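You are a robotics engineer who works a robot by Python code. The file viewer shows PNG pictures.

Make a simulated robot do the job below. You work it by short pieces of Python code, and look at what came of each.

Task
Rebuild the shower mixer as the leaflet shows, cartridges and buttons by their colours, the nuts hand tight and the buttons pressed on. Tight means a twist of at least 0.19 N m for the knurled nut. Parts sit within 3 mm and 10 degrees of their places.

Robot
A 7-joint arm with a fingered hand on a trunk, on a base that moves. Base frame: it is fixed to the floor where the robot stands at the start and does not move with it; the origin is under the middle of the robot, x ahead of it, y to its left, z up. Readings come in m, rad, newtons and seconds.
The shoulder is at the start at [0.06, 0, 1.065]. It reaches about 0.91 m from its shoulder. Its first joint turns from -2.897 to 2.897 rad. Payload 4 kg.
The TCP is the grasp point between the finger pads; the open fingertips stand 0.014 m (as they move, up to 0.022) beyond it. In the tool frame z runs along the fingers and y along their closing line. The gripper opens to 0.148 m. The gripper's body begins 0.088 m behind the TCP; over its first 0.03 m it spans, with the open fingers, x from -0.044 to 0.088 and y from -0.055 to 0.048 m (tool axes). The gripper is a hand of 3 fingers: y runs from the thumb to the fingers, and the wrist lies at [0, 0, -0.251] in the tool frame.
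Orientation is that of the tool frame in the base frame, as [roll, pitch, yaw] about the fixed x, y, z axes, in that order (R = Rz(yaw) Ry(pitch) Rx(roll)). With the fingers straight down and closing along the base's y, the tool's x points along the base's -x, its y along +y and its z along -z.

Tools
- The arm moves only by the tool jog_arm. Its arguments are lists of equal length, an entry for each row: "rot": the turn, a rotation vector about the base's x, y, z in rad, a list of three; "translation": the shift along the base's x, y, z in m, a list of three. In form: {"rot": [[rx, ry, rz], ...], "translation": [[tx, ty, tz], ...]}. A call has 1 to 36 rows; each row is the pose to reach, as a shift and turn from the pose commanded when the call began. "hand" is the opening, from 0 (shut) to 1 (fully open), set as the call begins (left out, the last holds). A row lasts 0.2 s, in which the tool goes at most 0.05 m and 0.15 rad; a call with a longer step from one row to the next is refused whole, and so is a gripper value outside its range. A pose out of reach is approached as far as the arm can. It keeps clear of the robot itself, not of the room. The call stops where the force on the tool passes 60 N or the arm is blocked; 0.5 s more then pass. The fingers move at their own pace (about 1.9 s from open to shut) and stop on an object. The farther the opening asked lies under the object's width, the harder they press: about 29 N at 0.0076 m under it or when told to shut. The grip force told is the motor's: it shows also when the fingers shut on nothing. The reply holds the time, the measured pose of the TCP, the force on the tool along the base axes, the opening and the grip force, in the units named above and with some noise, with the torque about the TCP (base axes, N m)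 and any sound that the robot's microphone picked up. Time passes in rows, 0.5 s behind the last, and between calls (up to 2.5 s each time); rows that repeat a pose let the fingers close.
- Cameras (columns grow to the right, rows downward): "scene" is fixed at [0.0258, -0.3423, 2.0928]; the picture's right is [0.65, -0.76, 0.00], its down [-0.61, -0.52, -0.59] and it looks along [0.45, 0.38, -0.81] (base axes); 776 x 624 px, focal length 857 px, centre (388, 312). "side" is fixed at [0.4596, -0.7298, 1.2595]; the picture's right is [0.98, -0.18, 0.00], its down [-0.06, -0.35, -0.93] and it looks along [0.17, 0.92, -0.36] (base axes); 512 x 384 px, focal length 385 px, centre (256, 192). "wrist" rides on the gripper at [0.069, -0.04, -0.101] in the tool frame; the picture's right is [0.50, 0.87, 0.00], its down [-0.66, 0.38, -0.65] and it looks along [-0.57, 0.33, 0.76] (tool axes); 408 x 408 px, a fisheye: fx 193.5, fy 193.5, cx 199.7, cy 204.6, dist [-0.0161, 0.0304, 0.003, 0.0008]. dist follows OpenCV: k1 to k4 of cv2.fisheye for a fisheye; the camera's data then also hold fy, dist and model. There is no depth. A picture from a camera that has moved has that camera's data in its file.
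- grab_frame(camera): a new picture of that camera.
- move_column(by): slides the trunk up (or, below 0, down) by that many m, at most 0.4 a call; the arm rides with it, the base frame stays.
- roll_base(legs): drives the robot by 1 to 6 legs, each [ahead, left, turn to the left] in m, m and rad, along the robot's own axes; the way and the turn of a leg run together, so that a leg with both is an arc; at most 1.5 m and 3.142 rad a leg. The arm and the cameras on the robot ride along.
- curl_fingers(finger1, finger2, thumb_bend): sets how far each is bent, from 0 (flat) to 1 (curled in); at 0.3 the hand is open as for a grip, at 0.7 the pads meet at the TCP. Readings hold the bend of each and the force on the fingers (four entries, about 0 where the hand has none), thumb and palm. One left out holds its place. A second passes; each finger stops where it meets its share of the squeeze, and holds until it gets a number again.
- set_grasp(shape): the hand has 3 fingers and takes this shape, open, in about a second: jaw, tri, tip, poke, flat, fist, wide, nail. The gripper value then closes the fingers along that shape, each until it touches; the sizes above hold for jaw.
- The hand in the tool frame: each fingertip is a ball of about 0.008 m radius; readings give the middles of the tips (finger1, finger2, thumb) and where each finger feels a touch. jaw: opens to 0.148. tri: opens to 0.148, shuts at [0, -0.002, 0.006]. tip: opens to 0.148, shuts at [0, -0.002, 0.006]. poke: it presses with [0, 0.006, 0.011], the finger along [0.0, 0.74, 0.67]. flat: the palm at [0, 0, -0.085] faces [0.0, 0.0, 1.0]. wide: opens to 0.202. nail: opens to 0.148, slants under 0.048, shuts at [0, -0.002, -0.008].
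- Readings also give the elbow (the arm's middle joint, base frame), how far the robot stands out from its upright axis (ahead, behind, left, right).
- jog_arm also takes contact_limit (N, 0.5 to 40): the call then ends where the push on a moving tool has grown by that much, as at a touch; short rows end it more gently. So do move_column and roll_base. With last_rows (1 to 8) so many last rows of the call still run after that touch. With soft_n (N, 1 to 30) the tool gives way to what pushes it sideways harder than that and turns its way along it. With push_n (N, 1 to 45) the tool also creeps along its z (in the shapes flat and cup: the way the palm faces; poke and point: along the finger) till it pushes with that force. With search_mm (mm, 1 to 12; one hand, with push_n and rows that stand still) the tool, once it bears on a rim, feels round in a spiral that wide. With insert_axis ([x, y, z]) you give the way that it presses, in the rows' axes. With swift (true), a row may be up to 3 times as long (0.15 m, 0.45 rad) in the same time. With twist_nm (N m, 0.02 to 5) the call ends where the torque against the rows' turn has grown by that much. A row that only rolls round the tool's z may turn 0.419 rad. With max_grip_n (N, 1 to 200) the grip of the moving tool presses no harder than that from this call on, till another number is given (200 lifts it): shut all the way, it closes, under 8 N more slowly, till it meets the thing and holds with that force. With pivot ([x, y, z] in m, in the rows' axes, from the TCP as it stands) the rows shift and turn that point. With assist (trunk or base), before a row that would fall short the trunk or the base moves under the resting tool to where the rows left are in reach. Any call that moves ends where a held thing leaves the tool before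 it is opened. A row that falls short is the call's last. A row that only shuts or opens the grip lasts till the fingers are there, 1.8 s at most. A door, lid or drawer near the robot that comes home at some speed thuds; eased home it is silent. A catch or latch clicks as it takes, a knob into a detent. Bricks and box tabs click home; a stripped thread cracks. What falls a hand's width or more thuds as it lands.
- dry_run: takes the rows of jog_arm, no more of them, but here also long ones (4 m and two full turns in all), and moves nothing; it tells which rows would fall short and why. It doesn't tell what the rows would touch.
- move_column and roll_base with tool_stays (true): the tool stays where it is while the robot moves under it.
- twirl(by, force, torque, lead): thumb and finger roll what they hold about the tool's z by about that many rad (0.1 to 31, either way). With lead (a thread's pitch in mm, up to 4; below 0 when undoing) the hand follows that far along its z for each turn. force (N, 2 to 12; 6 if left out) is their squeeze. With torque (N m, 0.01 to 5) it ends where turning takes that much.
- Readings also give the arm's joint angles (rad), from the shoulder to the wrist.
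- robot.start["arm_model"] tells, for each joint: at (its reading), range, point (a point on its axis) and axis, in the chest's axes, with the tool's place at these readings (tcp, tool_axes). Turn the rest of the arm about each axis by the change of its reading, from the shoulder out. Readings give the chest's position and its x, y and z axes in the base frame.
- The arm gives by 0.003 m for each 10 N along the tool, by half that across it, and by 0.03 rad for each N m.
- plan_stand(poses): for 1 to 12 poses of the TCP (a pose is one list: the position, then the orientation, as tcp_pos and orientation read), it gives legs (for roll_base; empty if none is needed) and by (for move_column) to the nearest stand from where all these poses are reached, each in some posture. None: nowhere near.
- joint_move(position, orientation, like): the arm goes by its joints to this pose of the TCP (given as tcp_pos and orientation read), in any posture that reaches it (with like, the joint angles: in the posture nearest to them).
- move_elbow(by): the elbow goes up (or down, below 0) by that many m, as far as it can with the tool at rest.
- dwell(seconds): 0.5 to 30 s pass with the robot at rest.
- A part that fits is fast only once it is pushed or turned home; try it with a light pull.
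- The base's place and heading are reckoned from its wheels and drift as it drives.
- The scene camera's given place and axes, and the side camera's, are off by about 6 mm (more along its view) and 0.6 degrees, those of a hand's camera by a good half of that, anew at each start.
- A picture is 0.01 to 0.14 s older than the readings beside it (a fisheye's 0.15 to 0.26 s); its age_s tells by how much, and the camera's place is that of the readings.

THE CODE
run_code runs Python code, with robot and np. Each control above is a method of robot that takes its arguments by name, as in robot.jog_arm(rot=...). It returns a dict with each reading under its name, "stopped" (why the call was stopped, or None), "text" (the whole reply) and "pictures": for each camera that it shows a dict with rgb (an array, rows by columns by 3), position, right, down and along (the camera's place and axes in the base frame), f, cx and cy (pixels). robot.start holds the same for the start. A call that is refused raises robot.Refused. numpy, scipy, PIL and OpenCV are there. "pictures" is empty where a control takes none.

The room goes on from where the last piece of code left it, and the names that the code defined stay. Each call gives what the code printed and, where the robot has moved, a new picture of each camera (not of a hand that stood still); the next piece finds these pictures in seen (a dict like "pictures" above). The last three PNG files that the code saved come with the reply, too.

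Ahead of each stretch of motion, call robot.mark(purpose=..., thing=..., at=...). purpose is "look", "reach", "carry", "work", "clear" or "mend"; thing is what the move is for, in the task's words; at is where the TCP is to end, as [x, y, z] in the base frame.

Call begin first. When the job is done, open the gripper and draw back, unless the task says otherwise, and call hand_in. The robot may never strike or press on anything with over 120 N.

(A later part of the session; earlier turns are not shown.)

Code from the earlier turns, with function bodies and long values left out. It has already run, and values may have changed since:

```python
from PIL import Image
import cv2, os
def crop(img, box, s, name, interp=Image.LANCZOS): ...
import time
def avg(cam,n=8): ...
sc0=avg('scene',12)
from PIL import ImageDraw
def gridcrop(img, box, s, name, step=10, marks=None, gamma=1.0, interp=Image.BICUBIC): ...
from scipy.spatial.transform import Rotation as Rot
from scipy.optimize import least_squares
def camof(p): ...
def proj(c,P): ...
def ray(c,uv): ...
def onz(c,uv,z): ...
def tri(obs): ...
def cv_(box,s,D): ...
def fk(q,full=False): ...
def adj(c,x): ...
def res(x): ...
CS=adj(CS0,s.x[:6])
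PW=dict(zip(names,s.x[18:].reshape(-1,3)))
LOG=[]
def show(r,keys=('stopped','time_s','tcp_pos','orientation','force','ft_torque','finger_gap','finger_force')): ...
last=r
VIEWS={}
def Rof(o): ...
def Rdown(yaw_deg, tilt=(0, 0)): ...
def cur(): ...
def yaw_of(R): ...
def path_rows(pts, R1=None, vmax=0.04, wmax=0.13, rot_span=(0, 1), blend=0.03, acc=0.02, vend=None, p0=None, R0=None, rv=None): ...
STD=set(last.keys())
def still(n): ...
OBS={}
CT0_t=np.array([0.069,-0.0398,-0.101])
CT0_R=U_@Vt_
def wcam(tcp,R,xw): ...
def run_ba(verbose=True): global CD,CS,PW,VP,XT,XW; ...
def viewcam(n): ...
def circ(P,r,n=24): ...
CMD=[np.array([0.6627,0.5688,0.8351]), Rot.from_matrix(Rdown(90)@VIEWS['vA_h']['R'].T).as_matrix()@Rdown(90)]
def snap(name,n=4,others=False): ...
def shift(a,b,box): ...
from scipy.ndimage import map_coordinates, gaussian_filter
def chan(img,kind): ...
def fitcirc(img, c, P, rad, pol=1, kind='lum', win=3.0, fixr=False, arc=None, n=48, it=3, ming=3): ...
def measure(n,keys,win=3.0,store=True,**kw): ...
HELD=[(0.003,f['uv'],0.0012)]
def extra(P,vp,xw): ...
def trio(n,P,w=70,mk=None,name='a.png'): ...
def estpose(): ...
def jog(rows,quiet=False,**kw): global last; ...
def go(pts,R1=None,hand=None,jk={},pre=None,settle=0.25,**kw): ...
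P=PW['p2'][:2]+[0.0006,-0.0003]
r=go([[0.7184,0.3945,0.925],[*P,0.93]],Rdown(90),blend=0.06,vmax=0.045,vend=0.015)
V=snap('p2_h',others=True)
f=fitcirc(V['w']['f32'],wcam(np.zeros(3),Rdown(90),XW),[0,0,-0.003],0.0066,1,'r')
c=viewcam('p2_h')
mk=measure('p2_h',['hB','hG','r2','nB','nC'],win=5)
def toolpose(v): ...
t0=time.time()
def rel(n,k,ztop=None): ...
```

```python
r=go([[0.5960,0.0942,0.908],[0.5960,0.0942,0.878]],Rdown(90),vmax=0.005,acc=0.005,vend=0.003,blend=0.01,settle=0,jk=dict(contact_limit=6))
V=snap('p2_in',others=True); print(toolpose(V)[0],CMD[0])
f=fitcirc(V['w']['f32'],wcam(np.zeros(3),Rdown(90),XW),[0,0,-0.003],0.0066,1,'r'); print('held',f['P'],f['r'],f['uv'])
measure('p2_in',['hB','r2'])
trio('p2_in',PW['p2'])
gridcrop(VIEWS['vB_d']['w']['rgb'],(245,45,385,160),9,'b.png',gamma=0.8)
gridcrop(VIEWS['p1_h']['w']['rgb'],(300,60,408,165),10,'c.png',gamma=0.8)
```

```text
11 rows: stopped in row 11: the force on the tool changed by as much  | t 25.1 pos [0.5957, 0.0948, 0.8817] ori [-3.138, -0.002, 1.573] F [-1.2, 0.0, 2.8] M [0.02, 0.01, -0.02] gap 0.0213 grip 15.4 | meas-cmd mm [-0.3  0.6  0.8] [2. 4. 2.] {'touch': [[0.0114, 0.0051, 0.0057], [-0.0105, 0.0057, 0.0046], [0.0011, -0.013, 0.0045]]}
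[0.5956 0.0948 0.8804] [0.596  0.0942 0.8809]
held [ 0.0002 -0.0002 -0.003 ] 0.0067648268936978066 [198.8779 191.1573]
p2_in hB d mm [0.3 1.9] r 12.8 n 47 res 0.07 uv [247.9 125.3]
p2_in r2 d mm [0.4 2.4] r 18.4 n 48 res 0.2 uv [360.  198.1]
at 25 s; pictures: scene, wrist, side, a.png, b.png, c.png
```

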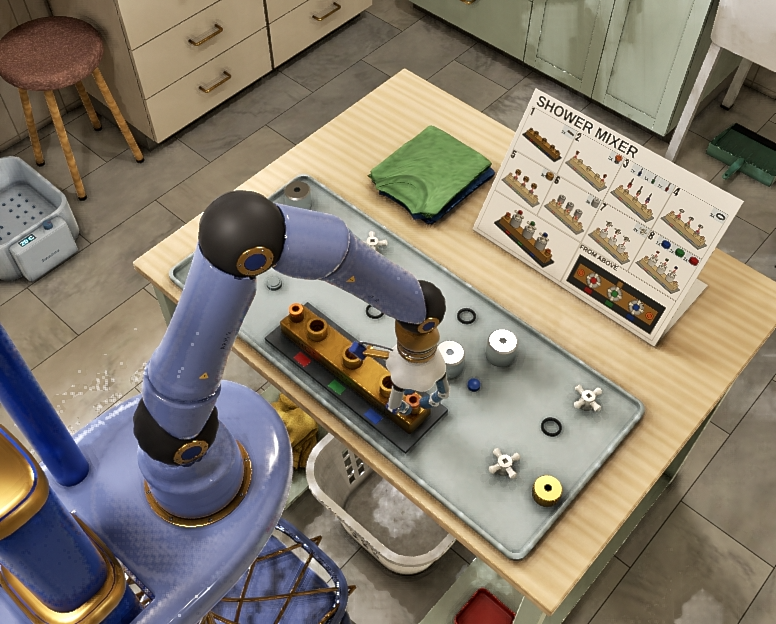

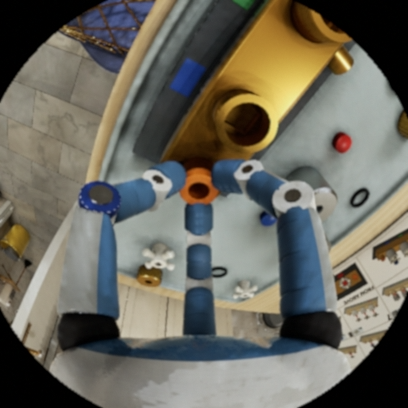

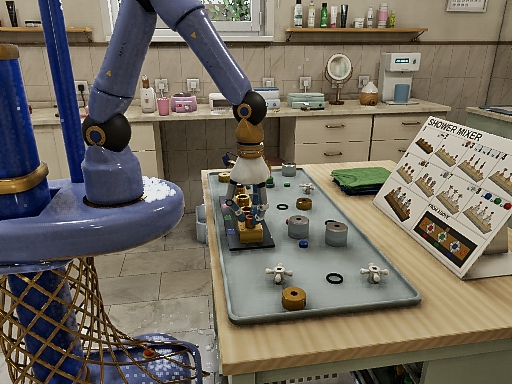

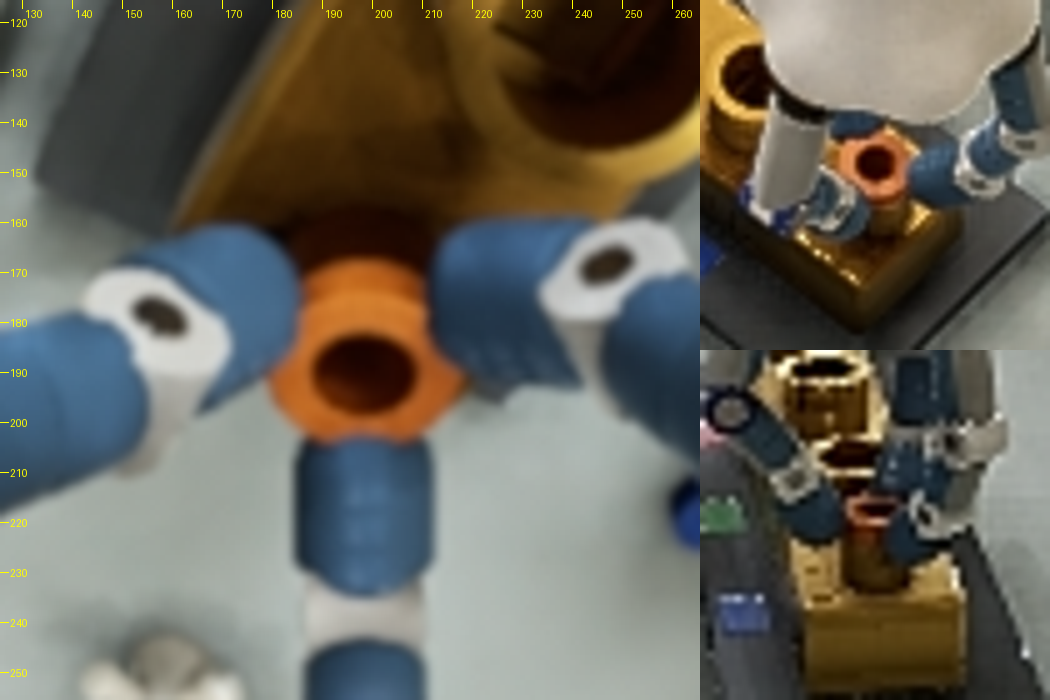

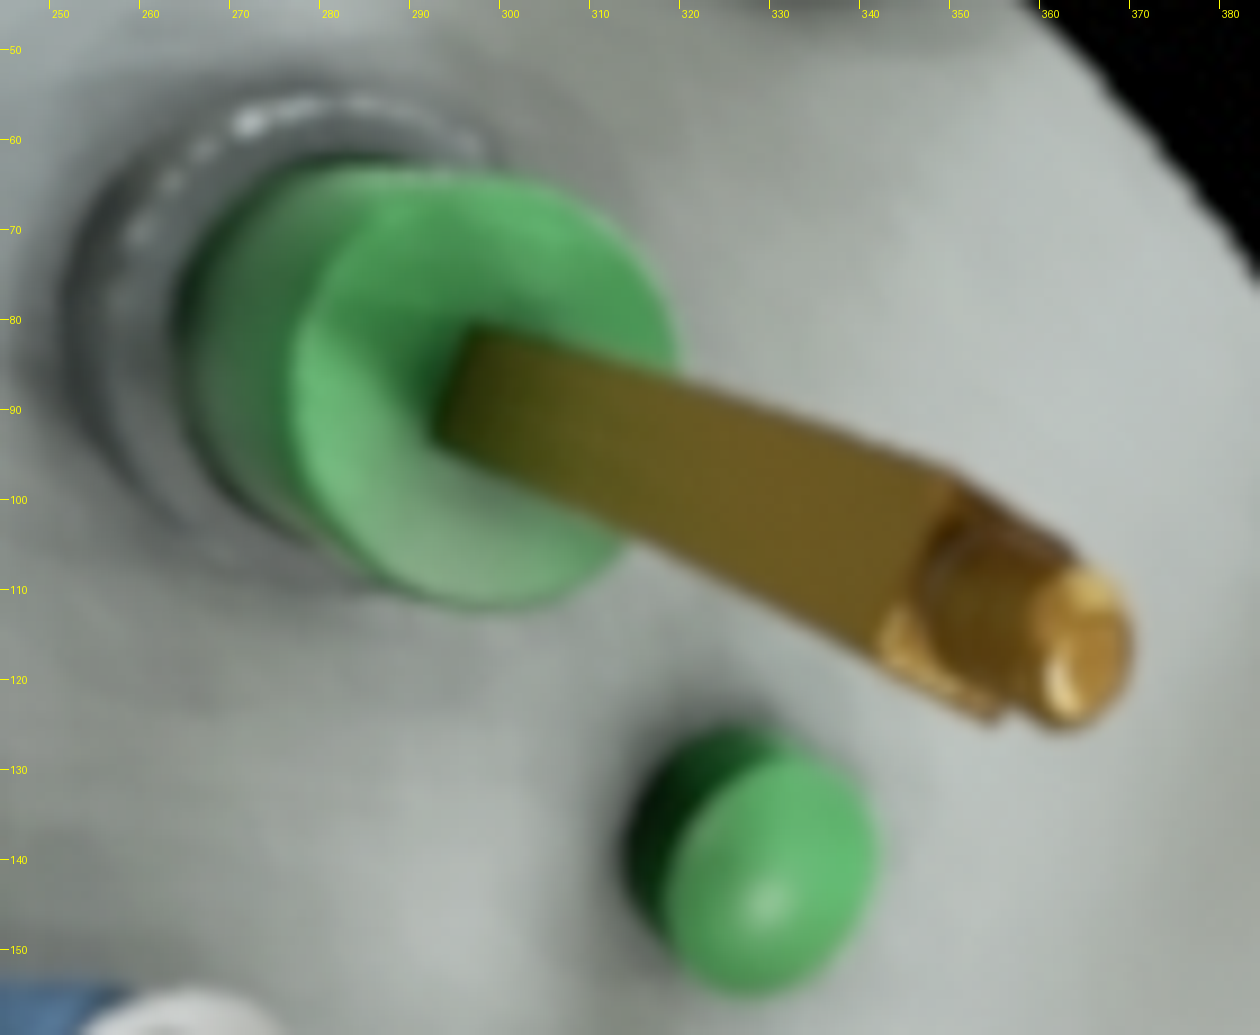

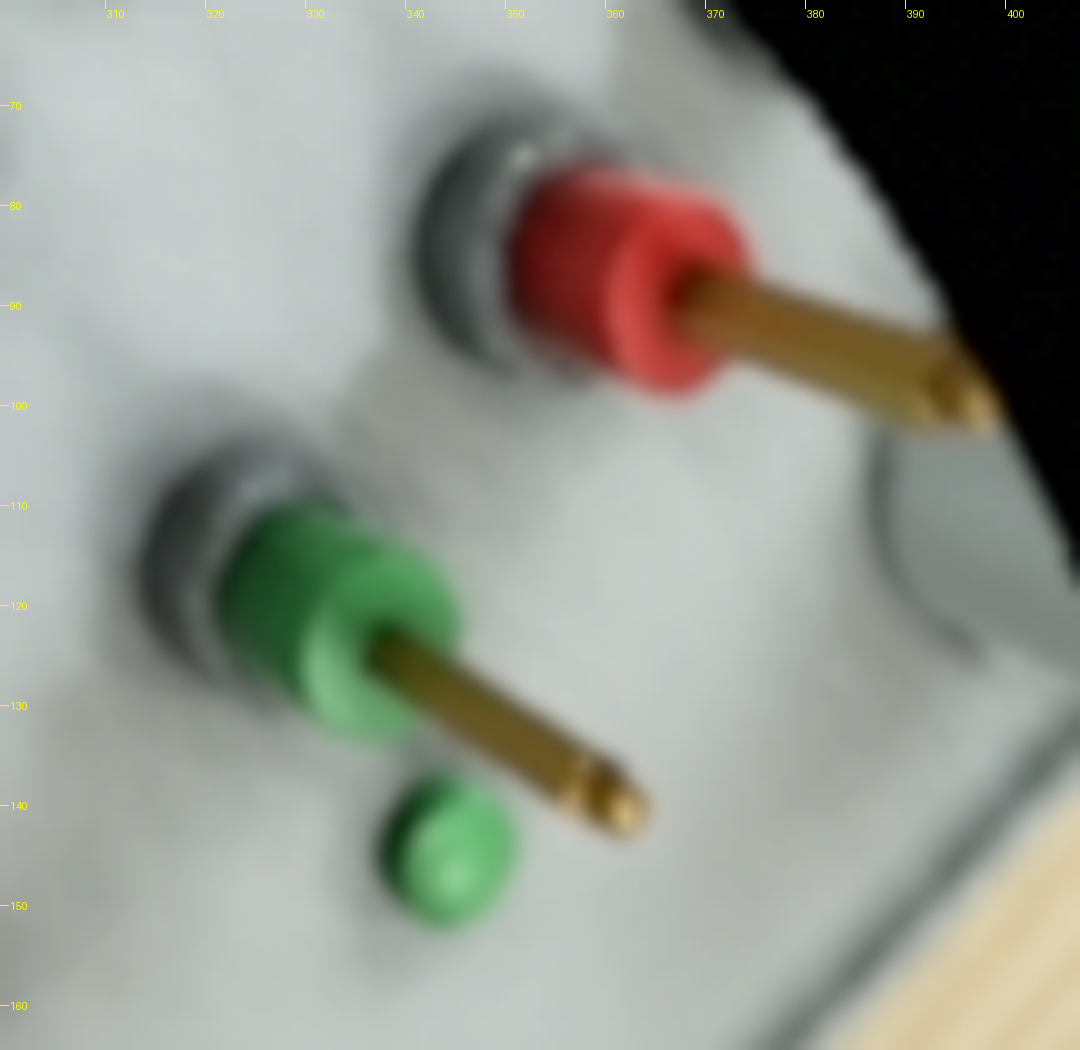

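```python
def ortho(img,c,P,half=0.03,px=600,gamma=1.0,gain=1.0,circles=(),lines=()):
    # view from above onto the level plane through P: up = +x, left = +y
    g=(np.arange(px)+0.5)/px*2*half-half
    X=P[0]-g[:,None]+0*g[None,:]; Y=P[1]-g[None,:]+0*g[:,None]
    uv=proj(c,np.c_[X.ravel(),Y.ravel(),np.full(X.size,P[2])]).reshape(px,px,2).astype(np.float32)-0.5
    o=cv2.remap(img.astype(np.float32),uv[...,0],uv[...,1],cv2.INTER_CUBIC)
    o=np.clip(255*(np.clip(o*gain,0,255)/255)**gamma,0,255).astype(np.uint8)
    im=Image.fromarray(o); d=ImageDraw.Draw(im); k=px/(2*half)
    for r in circles:
        for a in np.linspace(0,2*np.pi,36,endpoint=False):
            x=px/2+r*k*np.cos(a); y=px/2+r*k*np.sin(a); d.ellipse([x-1,y-1,x+1,y+1],fill=(255,0,255))
    d.line([(px/2-5,px/2),(px/2+5,px/2)],fill=(0,255,255)); d.line([(px/2,px/2-5),(px/2,px/2+5)],fill=(0,255,255))
    return im
def tile(ims,name,cols=None):
    cols=cols or len(ims); w=max(i.width for i in ims); h=max(i.height for i in ims); rows=(len(ims)+cols-1)//cols
    im=Image.new('RGB',(w*cols,h*rows))
    for i,a in enumerate(ims): im.paste(a,((i%cols)*w,(i//cols)*h))
    im.save(name)
w=avg('wrist',12); VIEWS['p2_in']['w']['f32']=w['f32']
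tile([ortho(VIEWS['p2_in']['w']['f32'],viewcam('p2_in'),PW['hB'],0.02,gamma=0.6,gain=2.5),ortho(VIEWS['p2_h']['w']['f32'],viewcam('p2_h'),PW['hB'],0.02,gamma=0.6,gain=2.5),
      ortho(VIEWS['p2_h']['w']['f32'],viewcam('p2_h'),PW['hG'],0.02,gamma=0.6,gain=2.5),ortho(sc0['f32'],CS,PW['hG'],0.02,gamma=0.6,gain=2.5)],'a.png',2)
gridcrop(VIEWS['p2_h']['w']['rgb'],(295,200,408,330),9,'b.png',step=0)
```

```text
at 25 s; pictures: a.png, b.png
```

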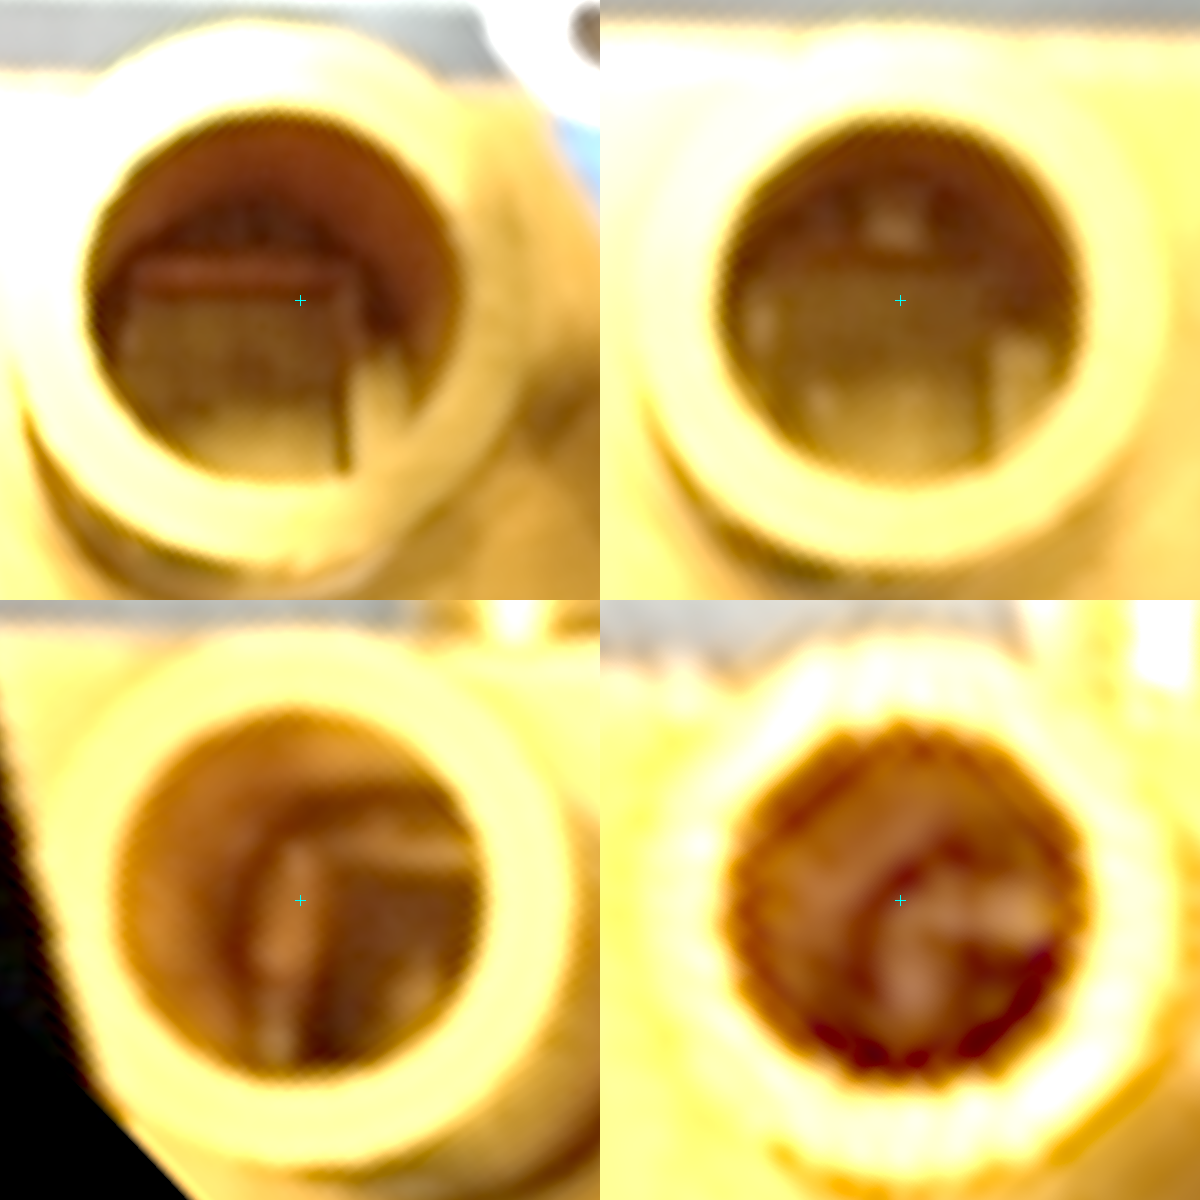

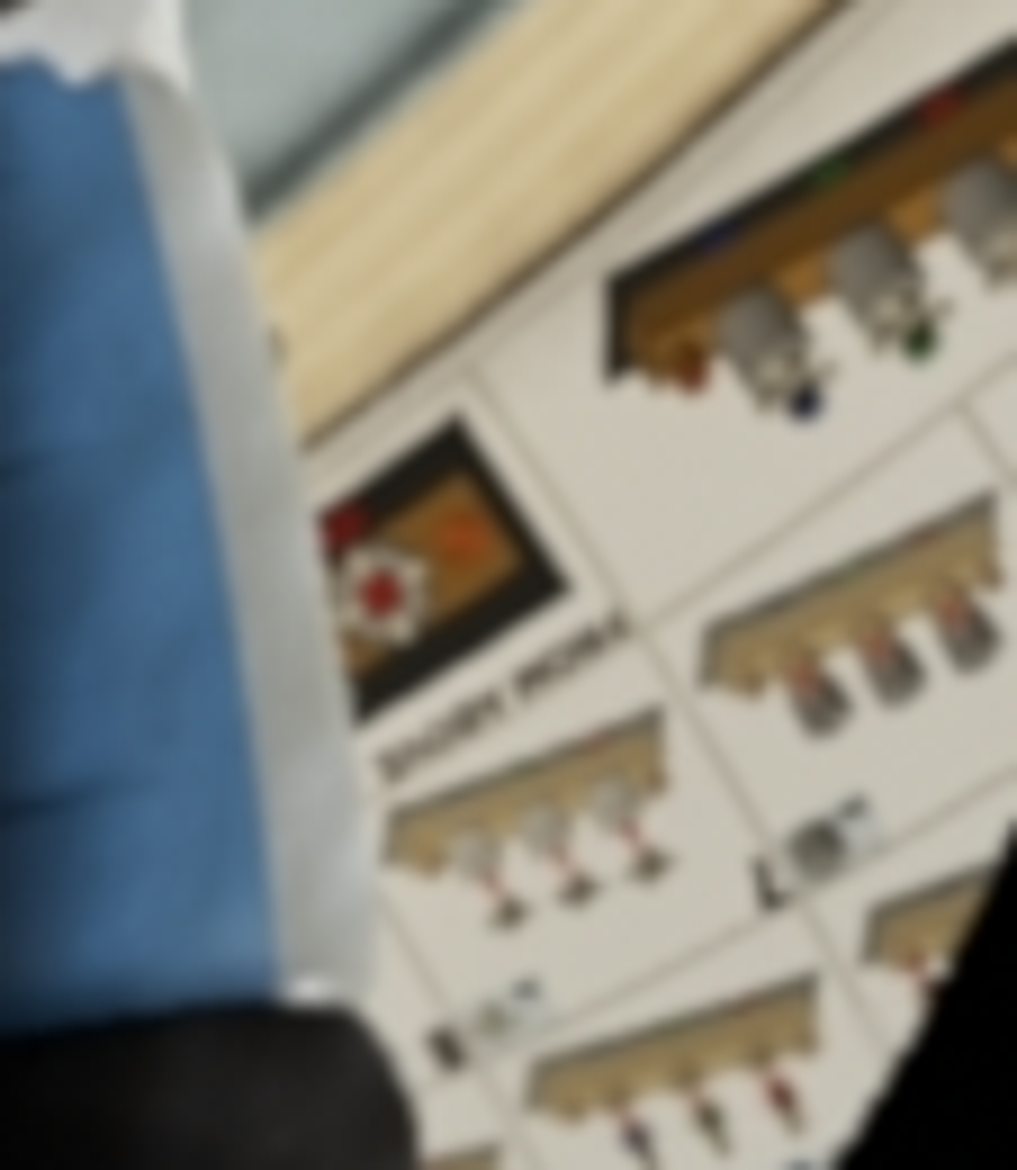

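```python
c=viewcam('vB_d')
cor=cv_((245,45),9,dict(a=(955,468),b=(872,655),c=(995,724),d=(1075,553)))
for z in (0.878,0.880):
    Q={k:onz(c,v,z) for k,v in cor.items()}; 
    print(z,np.mean(list(Q.values()),0),[ (round(np.linalg.norm(Q[i]-Q[j])*1000,1),round(np.degrees(np.arctan2(*(Q[i]-Q[j])[1::-1]))%90,1)) for i,j in ('ab','bc','cd','da')])
print(PW['cG'],PW['tipG'],PW['cB'],PW['tipB'])
ims=[]
for n,k in [('vB_d','cG'),('p1_in','cG'),('vA_h','cG'),('vA_h','cR'),('vA_d','cR'),('p1_h','cR')]:
    ims.append(ortho(VIEWS[n]['w']['f32'],viewcam(n),np.r_[PW[k][:2],0.879],0.015,400,gamma=0.8))
for k in ('cB','cR','cG'): ims.append(ortho(sc0['f32'],CS,np.r_[PW[k][:2],0.879],0.015,400,gamma=0.8))
tile(ims,'a.png',3)
```

```text
0.878 [0.7289 0.4809 0.878 ] [(np.float64(7.9), np.float64(18.9)), (np.float64(7.6), np.float64(18.9)), (np.float64(7.7), np.float64(19.5)), (np.float64(7.5), np.float64(16.9))]
0.88 [0.7272 0.4802 0.88  ] [(np.float64(7.6), np.float64(18.9)), (np.float64(7.3), np.float64(18.9)), (np.float64(7.4), np.float64(19.5)), (np.float64(7.2), np.float64(16.9))]
[0.7271 0.4798 0.8406] [0.7267 0.4795 0.8856] [0.7279 0.5991 0.8408] [0.7279 0.5991 0.8855]
at 25 s; pictures: a.png
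```

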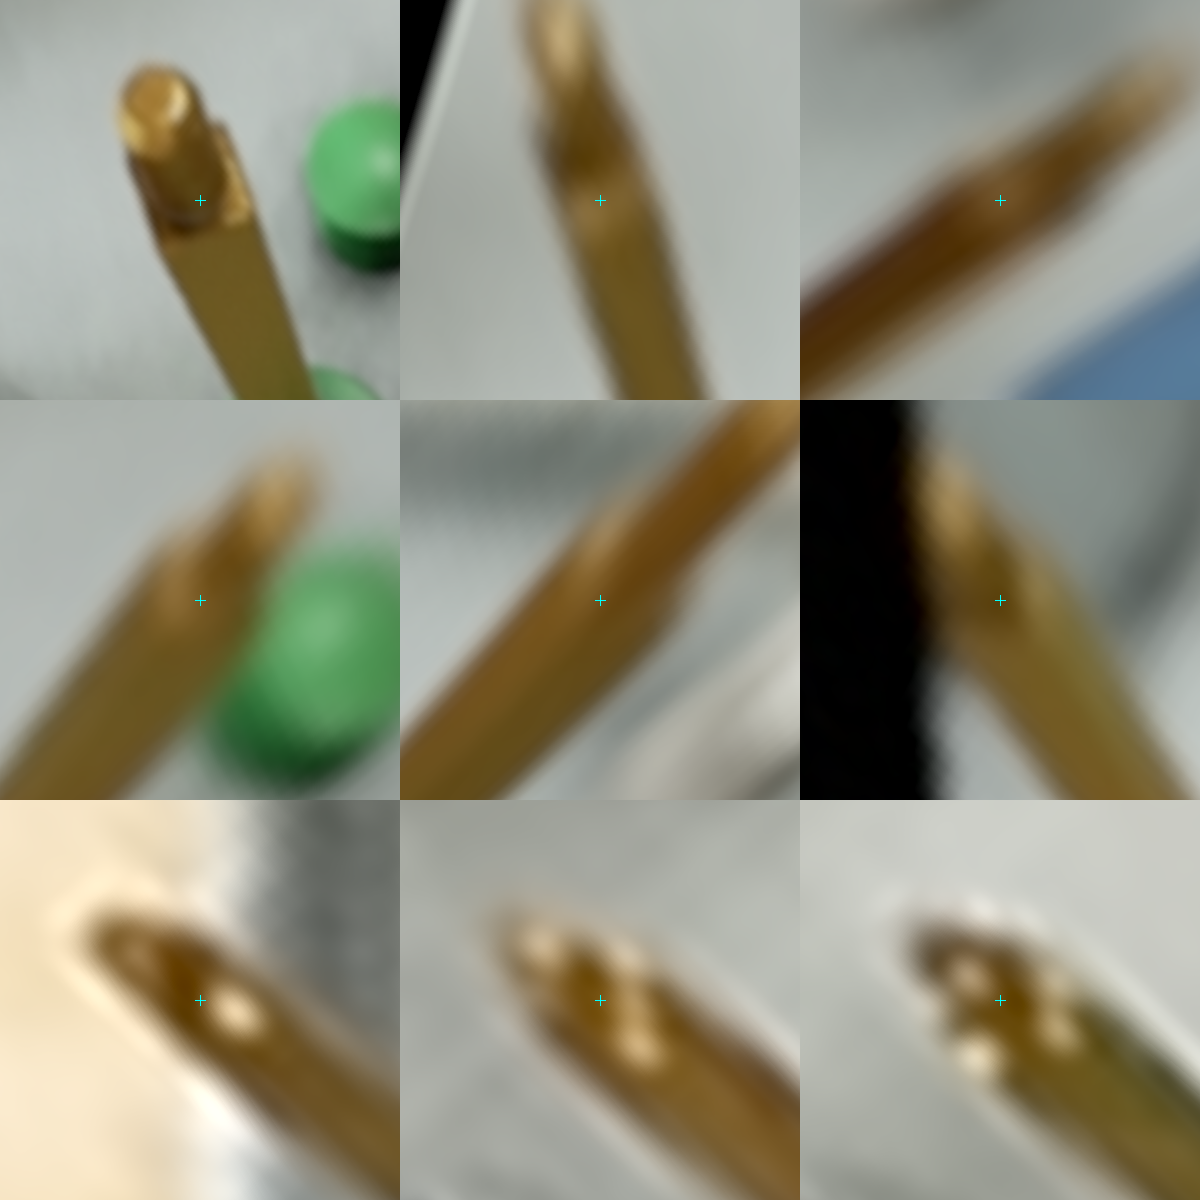

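```python
robot.mark(purpose="reach",thing="blue cartridge",at=[0.728,0.599,0.844])
P=np.array([0.7283,0.5991])
r=go([[*CMD[0][:2],0.935],[*P,0.935],[*P,0.8443]],Rdown(90),hand=0.255,pre=[[0,0,0.001],[0,0,0.002]],blend=0.04,vmax=0.047,acc=0.014,vend=0.01)
V=snap('cB_d',others=True); print(toolpose(V)[0])
c=viewcam('cB_d')
trio('cB_d',PW['cB']+[0,0,0.012],mk=list(proj(c,circ(PW['cB'],0.012))-0.5))
```

```text
20 rows: ok | t 29.4 pos [0.729, 0.5987, 0.8433] ori [-3.14, 0.003, 1.573] F [0.7, -0.4, 0.2] M [-0.01, 0.02, 0.01] gap 0.0385 grip 0.1 | meas-cmd mm [ 0.7 -0.4 -1. ] [-3.  2.  2.] {}
[0.7284 0.5983 0.8423]
at 29 s; pictures: scene, wrist, side, a.png
```

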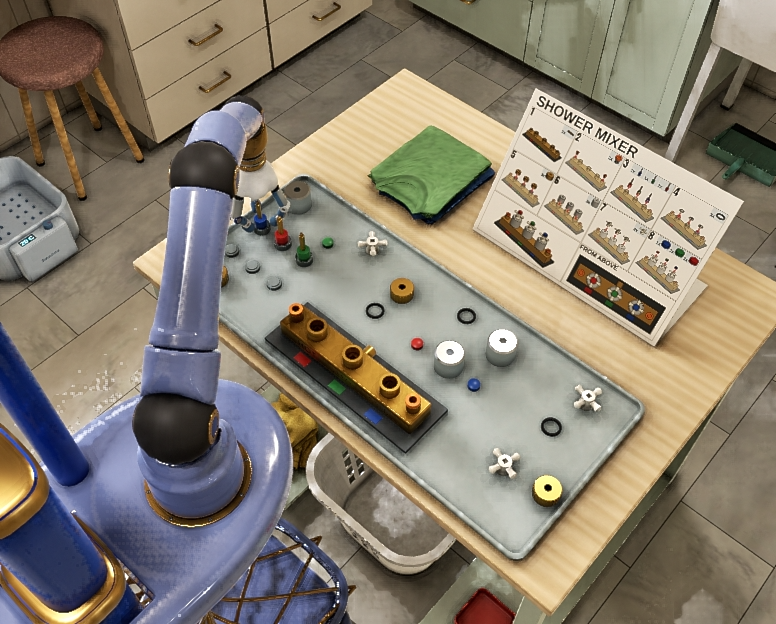

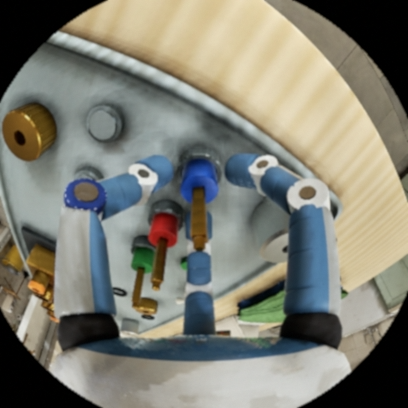

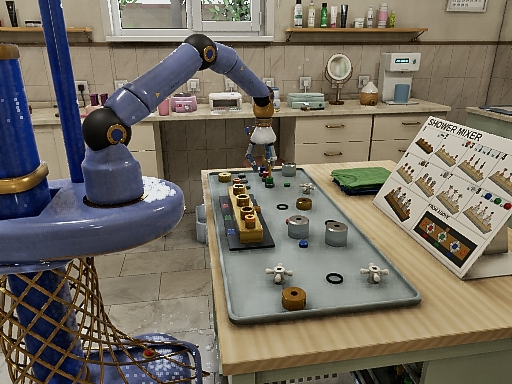

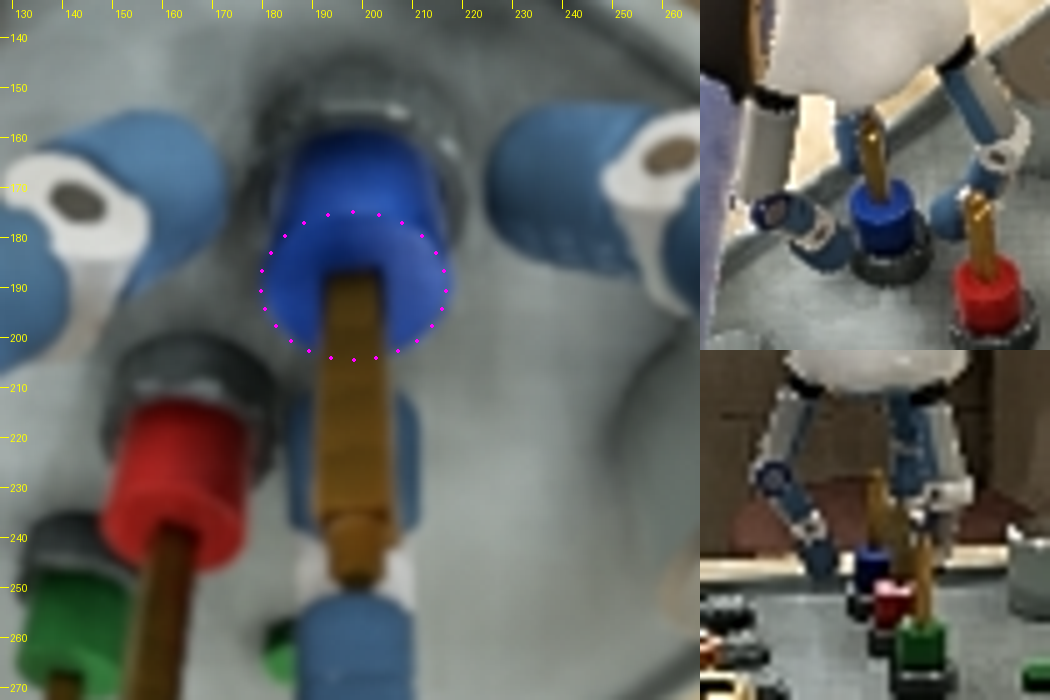

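```python
r=jog(dict(translation=[[0,0,0.0008]]*3,rot=[[0,0,0]]*3),hand=0.0,max_grip_n=16)
V=snap('cB_g',n=8); print(toolpose(V)[0])
CT=wcam(np.zeros(3),Rdown(90),XW)
f=fitcirc(V['w']['f32'],CT,[0,0,-0.002],0.012,-1,'br',arc=(200,270,330,400)); print('held',f['P'],f['r'],f['uv'])
a=gridcrop(V['w']['rgb'],(170,160,230,260),11,None,gamma=0.7,marks=f['E']-0.5)
b=gridcrop(VIEWS['cB_d']['w']['rgb'],(125,195,185,295),11,None,gamma=0.7)
tile([a,b],'a.png')
```

```text
3 rows: ok | t 31.0 pos [0.7281, 0.5993, 0.8434] ori [-3.14, 0.003, 1.573] F [-0.6, -0.8, -0.8] M [0.0, 0.02, 0.0] gap 0.0213 grip 16.0 | meas-cmd mm [-0.2  0.2 -1.7] [-3.  2.  2.] {'mean force': [-0.5, -0.25, -0.01], 'touch': [[0.0108, 0.0055, 0.0044], [-0.0099, 0.0056, 0.005], [0.0002, -0.012, 0.0044]]}
[0.7282 0.5996 0.8421]
held [ 0.0007 -0.0005 -0.002 ] 0.012184916088272173 [199.3221 192.66  ]
at 31 s; pictures: scene, wrist, side, a.png
```

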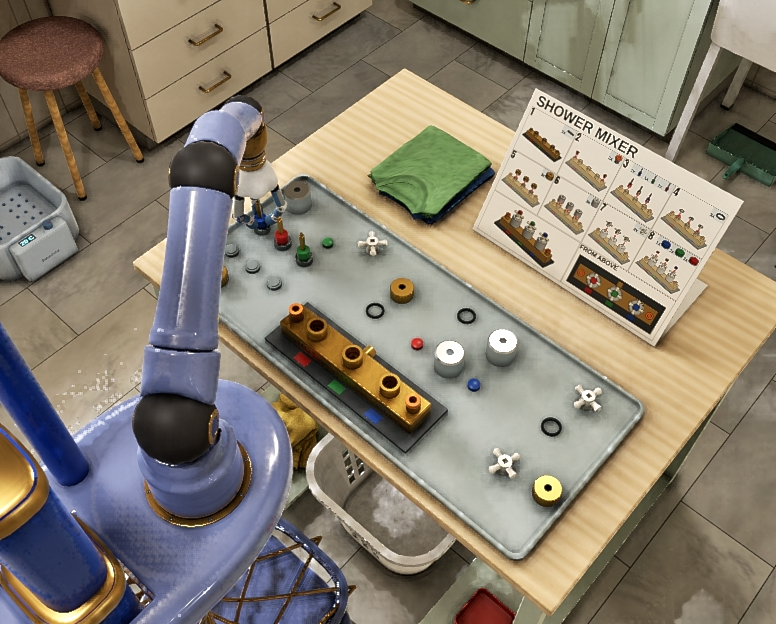

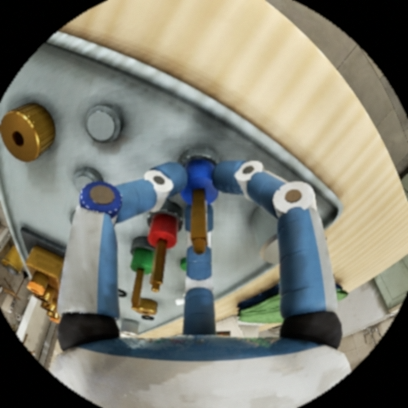

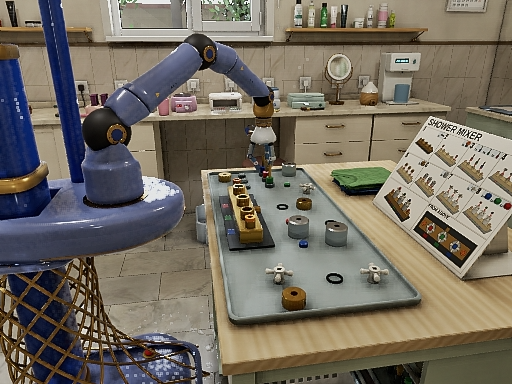

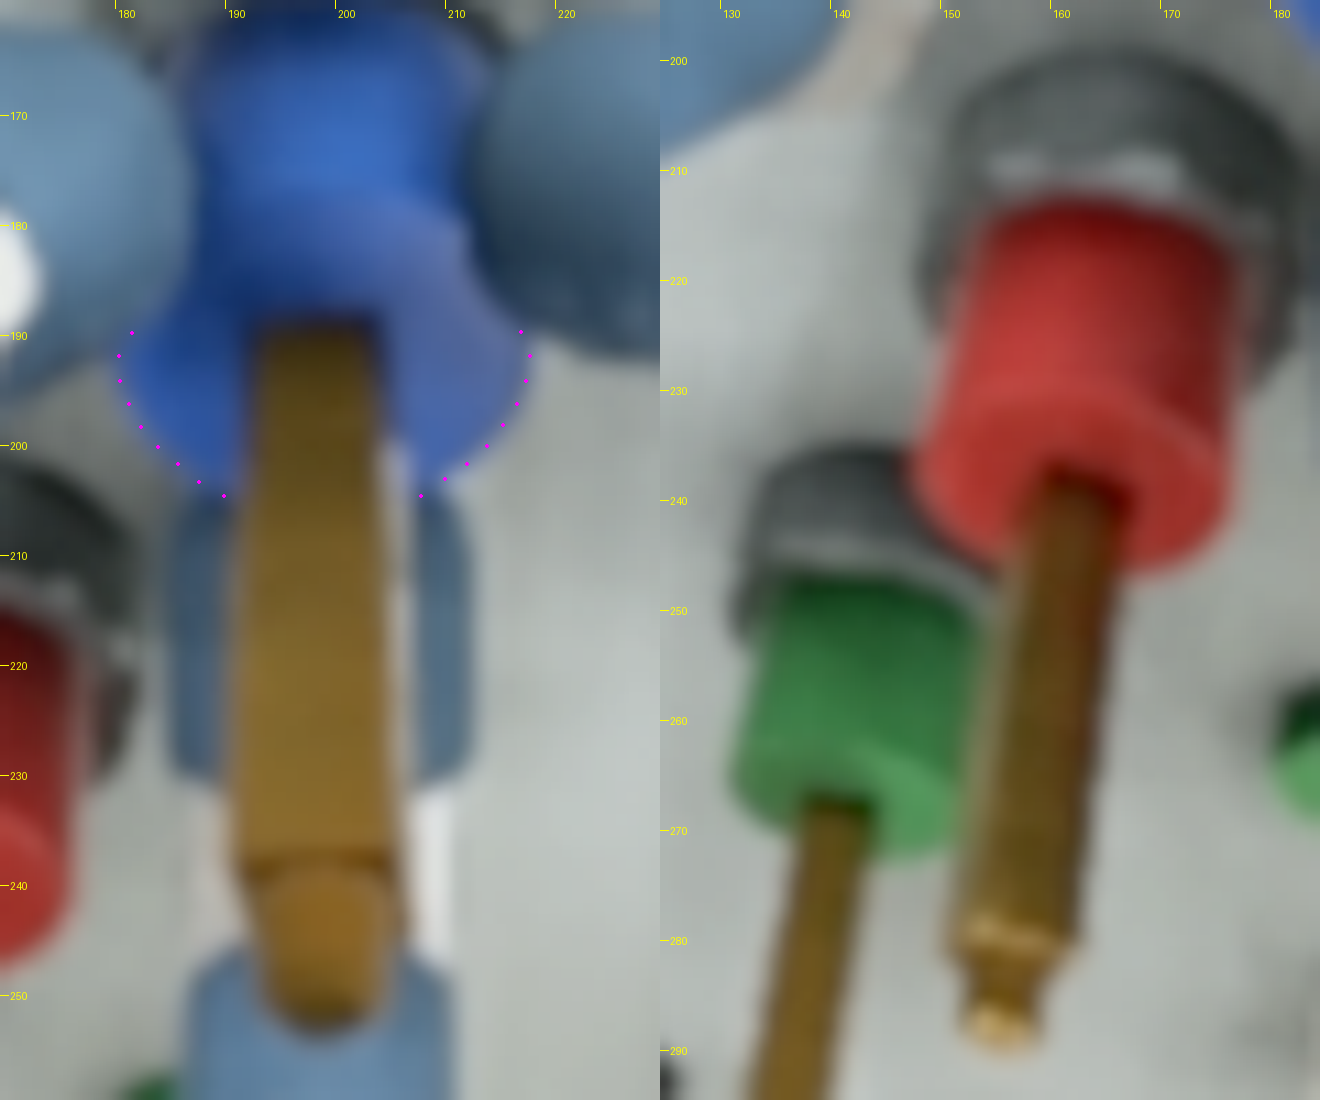

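```python
from scipy.spatial import ConvexHull
from scipy.special import erf
def prism_pts(P,yaw,side,h,tilt=(0,0)):
    a=np.radians(yaw+45+90*np.arange(4)); b=np.c_[np.cos(a),np.sin(a),0*a]*side/np.sqrt(2)
    return np.vstack([P+b,P+b+[tilt[0]*h,tilt[1]*h,h]])
def hullmask(uv,box,sig=0.9,ss=6):
    w,h=box[2]-box[0],box[3]-box[1]
    gx=box[0]+(np.arange(w*ss)+0.5)/ss; gy=box[1]+(np.arange(h*ss)+0.5)/ss
    E=ConvexHull(uv).equations; d=np.max(E[:,0,None,None]*gx[None,None,:]+E[:,1,None,None]*gy[None,:,None]+E[:,2,None,None],0)
    m=np.clip(0.5-d*ss,0,1).astype(np.float32); m=gaussian_filter(m,sig*ss)
    return m.reshape(h,ss,w,ss).mean((1,3))
def stemyaw(img,c,P,yaw0,col,side=0.0075,rmax=0.009,dbg=None):
    # fits the foot of the square stem against the coloured top face
    u=proj(c,P)[0]; box=(int(u[0])-18,int(u[1])-18,int(u[0])+18,int(u[1])+18)
    I=img[box[1]:box[3],box[0]:box[2]].astype(float)+4
    ch={'B':(I[...,0]-I[...,2]),'G':(I[...,0]-I[...,1]),'R':(I[...,1]-I[...,0])}[col]/I.sum(2)
    yy,xx=np.mgrid[box[1]:box[3],box[0]:box[2]]+0.5
    Q=np.array([onz(c,(a,b),P[2]) for a,b in zip(xx.ravel(),yy.ravel())]); ok=(np.linalg.norm((Q-P)[:,:2],axis=1)<rmax).reshape(xx.shape)
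    X=(xx-u[0])[ok]/10; Y=(yy-u[1])[ok]/10
    def res(x,full=False):
        m=hullmask(proj(c,prism_pts(P+[x[0]/1000,x[1]/1000,0],x[2],x[3]/1000,0.02)),box,abs(x[4]))[ok]
        A=np.c_[m,m*X,m*Y,1-m,(1-m)*X,(1-m)*Y]; b=np.linalg.lstsq(A,ch[ok],rcond=None)[0]
        return np.r_[A@b-ch[ok],(x[3]-side*1000)*0.02]
    s=least_squares(res,[0,0,yaw0,side*1000,1.0],diff_step=None,x_scale=[1,1,10,1,1],jac=lambda x:np.array([(res(x+e)-res(x-e))/(2*e.sum()) for e in np.diag([0.05,0.05,0.5,0.05,0.03])]).T,max_nfev=20)
    print('stem',col,'dxy',s.x[:2].round(2),'yaw',round(s.x[2]%90,1),'side',round(s.x[3],2),'blur',round(s.x[4],2),'rms',round(np.sqrt(np.mean(s.fun**2)),4))
    return s.x[2]%90,P+[s.x[0]/1000,s.x[1]/1000,0]
stemyaw(VIEWS['vB_d']['w']['f32'],viewcam('vB_d'),PW['cG'],15,'G')
stemyaw(VIEWS['cB_d']['w']['f32'],viewcam('cB_d'),PW['cB'],30,'B')
stemyaw(VIEWS['cB_g']['w']['f32'],CT,np.array([0.0005,-0.0005,-0.002]),30,'B')
for n in ('cB_d','vA_h','vA_d','p1_h'):
    for y0 in (60,85): print(n,end=' '); stemyaw(VIEWS[n]['w']['f32'],viewcam(n),PW['cR'],y0,'R')
ims=[ortho(VIEWS['cB_g']['w']['f32'],CT,[0.0005,-0.0005,z],0.01,500,gamma=0.7) for z in (-0.002,0.037)]
tile(ims,'a.png')
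```

```text
stem G dxy [0.62 0.64] yaw 22.0 side 7.32 blur 1.08 rms 0.0344
stem B dxy [ 0.38 -0.41] yaw 39.7 side 6.19 blur 1.15 rms 0.0281
stem B dxy [ 0.42 -1.06] yaw 31.5 side 6.76 blur 1.24 rms 0.0316
cB_d stem R dxy [0.07 0.85] yaw 1.4 side 6.1 blur 0.88 rms 0.0487
cB_d stem R dxy [0.08 0.83] yaw 1.8 side 6.1 blur 0.88 rms 0.0487
vA_h stem R dxy [0.32 0.25] yaw 5.4 side 6.5 blur 0.98 rms 0.0427
vA_h stem R dxy [0.32 0.22] yaw 5.7 side 6.53 blur 0.99 rms 0.0427
vA_d stem R dxy [-1.75  1.12] yaw 85.9 side 5.15 blur 0.55 rms 0.0426
vA_d stem R dxy [-1.74  1.11] yaw 86.0 side 5.16 blur 0.55 rms 0.0426
p1_h stem R dxy [-1.9   0.29] yaw 47.5 side 9.1 blur 0.98 rms 0.0355
p1_h stem R dxy [-1.91  0.28] yaw 47.5 side 9.09 blur 0.98 rms 0.0355
at 31 s; pictures: a.png
```

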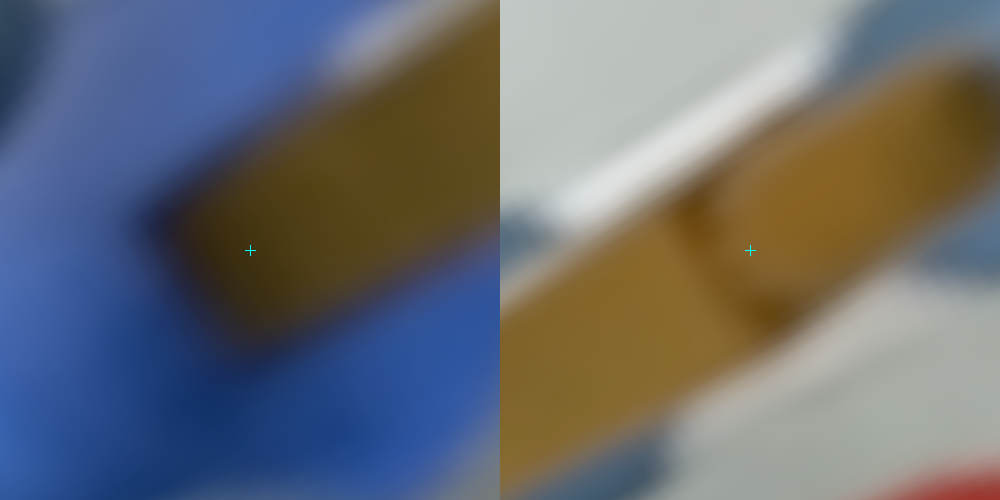

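```python
BY=-0.96
yawB=90+BY-33.0
robot.mark(purpose="carry",thing="blue cartridge",at=[0.596,0.1453,0.89])
P=PW['hB'][:2]+[0.0008,0.0008]
r=go([[*CMD[0][:2],0.94],[*P,0.94]],Rdown(yawB),blend=0.05,vmax=0.047,acc=0.012,vend=0.015,rot_span=(0.15,0.95))
V=snap('hB_h',others=True,n=6); print(toolpose(V)[0])
mk=measure('hB_h',['hG','r2'])
CT=wcam(np.zeros(3),Rdown(90),XW)
f=fitcirc(V['w']['f32'],CT,[0,0,-0.002],0.012,-1,'br',arc=(200,270,330,400)); print('held',f['P'],f['r'],f['uv'])
c=viewcam('hB_h')
gridcrop(V['w']['rgb'],(130,50,290,270),6,'a.png',marks=mk+list(proj(c,circ(PW['hB'],0.0127))-0.5),gamma=0.8)
```

```text
16 rows: ok | t 34.6 pos [0.5958, 0.145, 0.941] ori [-3.135, 0.0, 0.98] F [-0.8, -0.5, -1.2] M [-0.02, -0.02, 0.02] gap 0.0214 grip 15.2 | meas-cmd mm [-0.9 -1.1  1. ] [4. 5. 2.] {'touch': [[0.012, 0.0071, 0.0053], [-0.0104, 0.0056, 0.0058], [-0.0005, -0.0124, 0.0047]]}
[0.5965 0.1462 0.9396]
hB_h hG d mm [ 0.2 -0.6] r 12.7 n 48 res 0.09 uv [193.   56.8]
hB_h r2 d mm [ 1.5 -0.2] r 18.1 n 48 res 0.19 uv [357.7 126.6]
held [ 0.001   0.0001 -0.002 ] 0.011858971926724485 [200.2049 192.244 ]
at 35 s; pictures: scene, wrist, side, a.png
```

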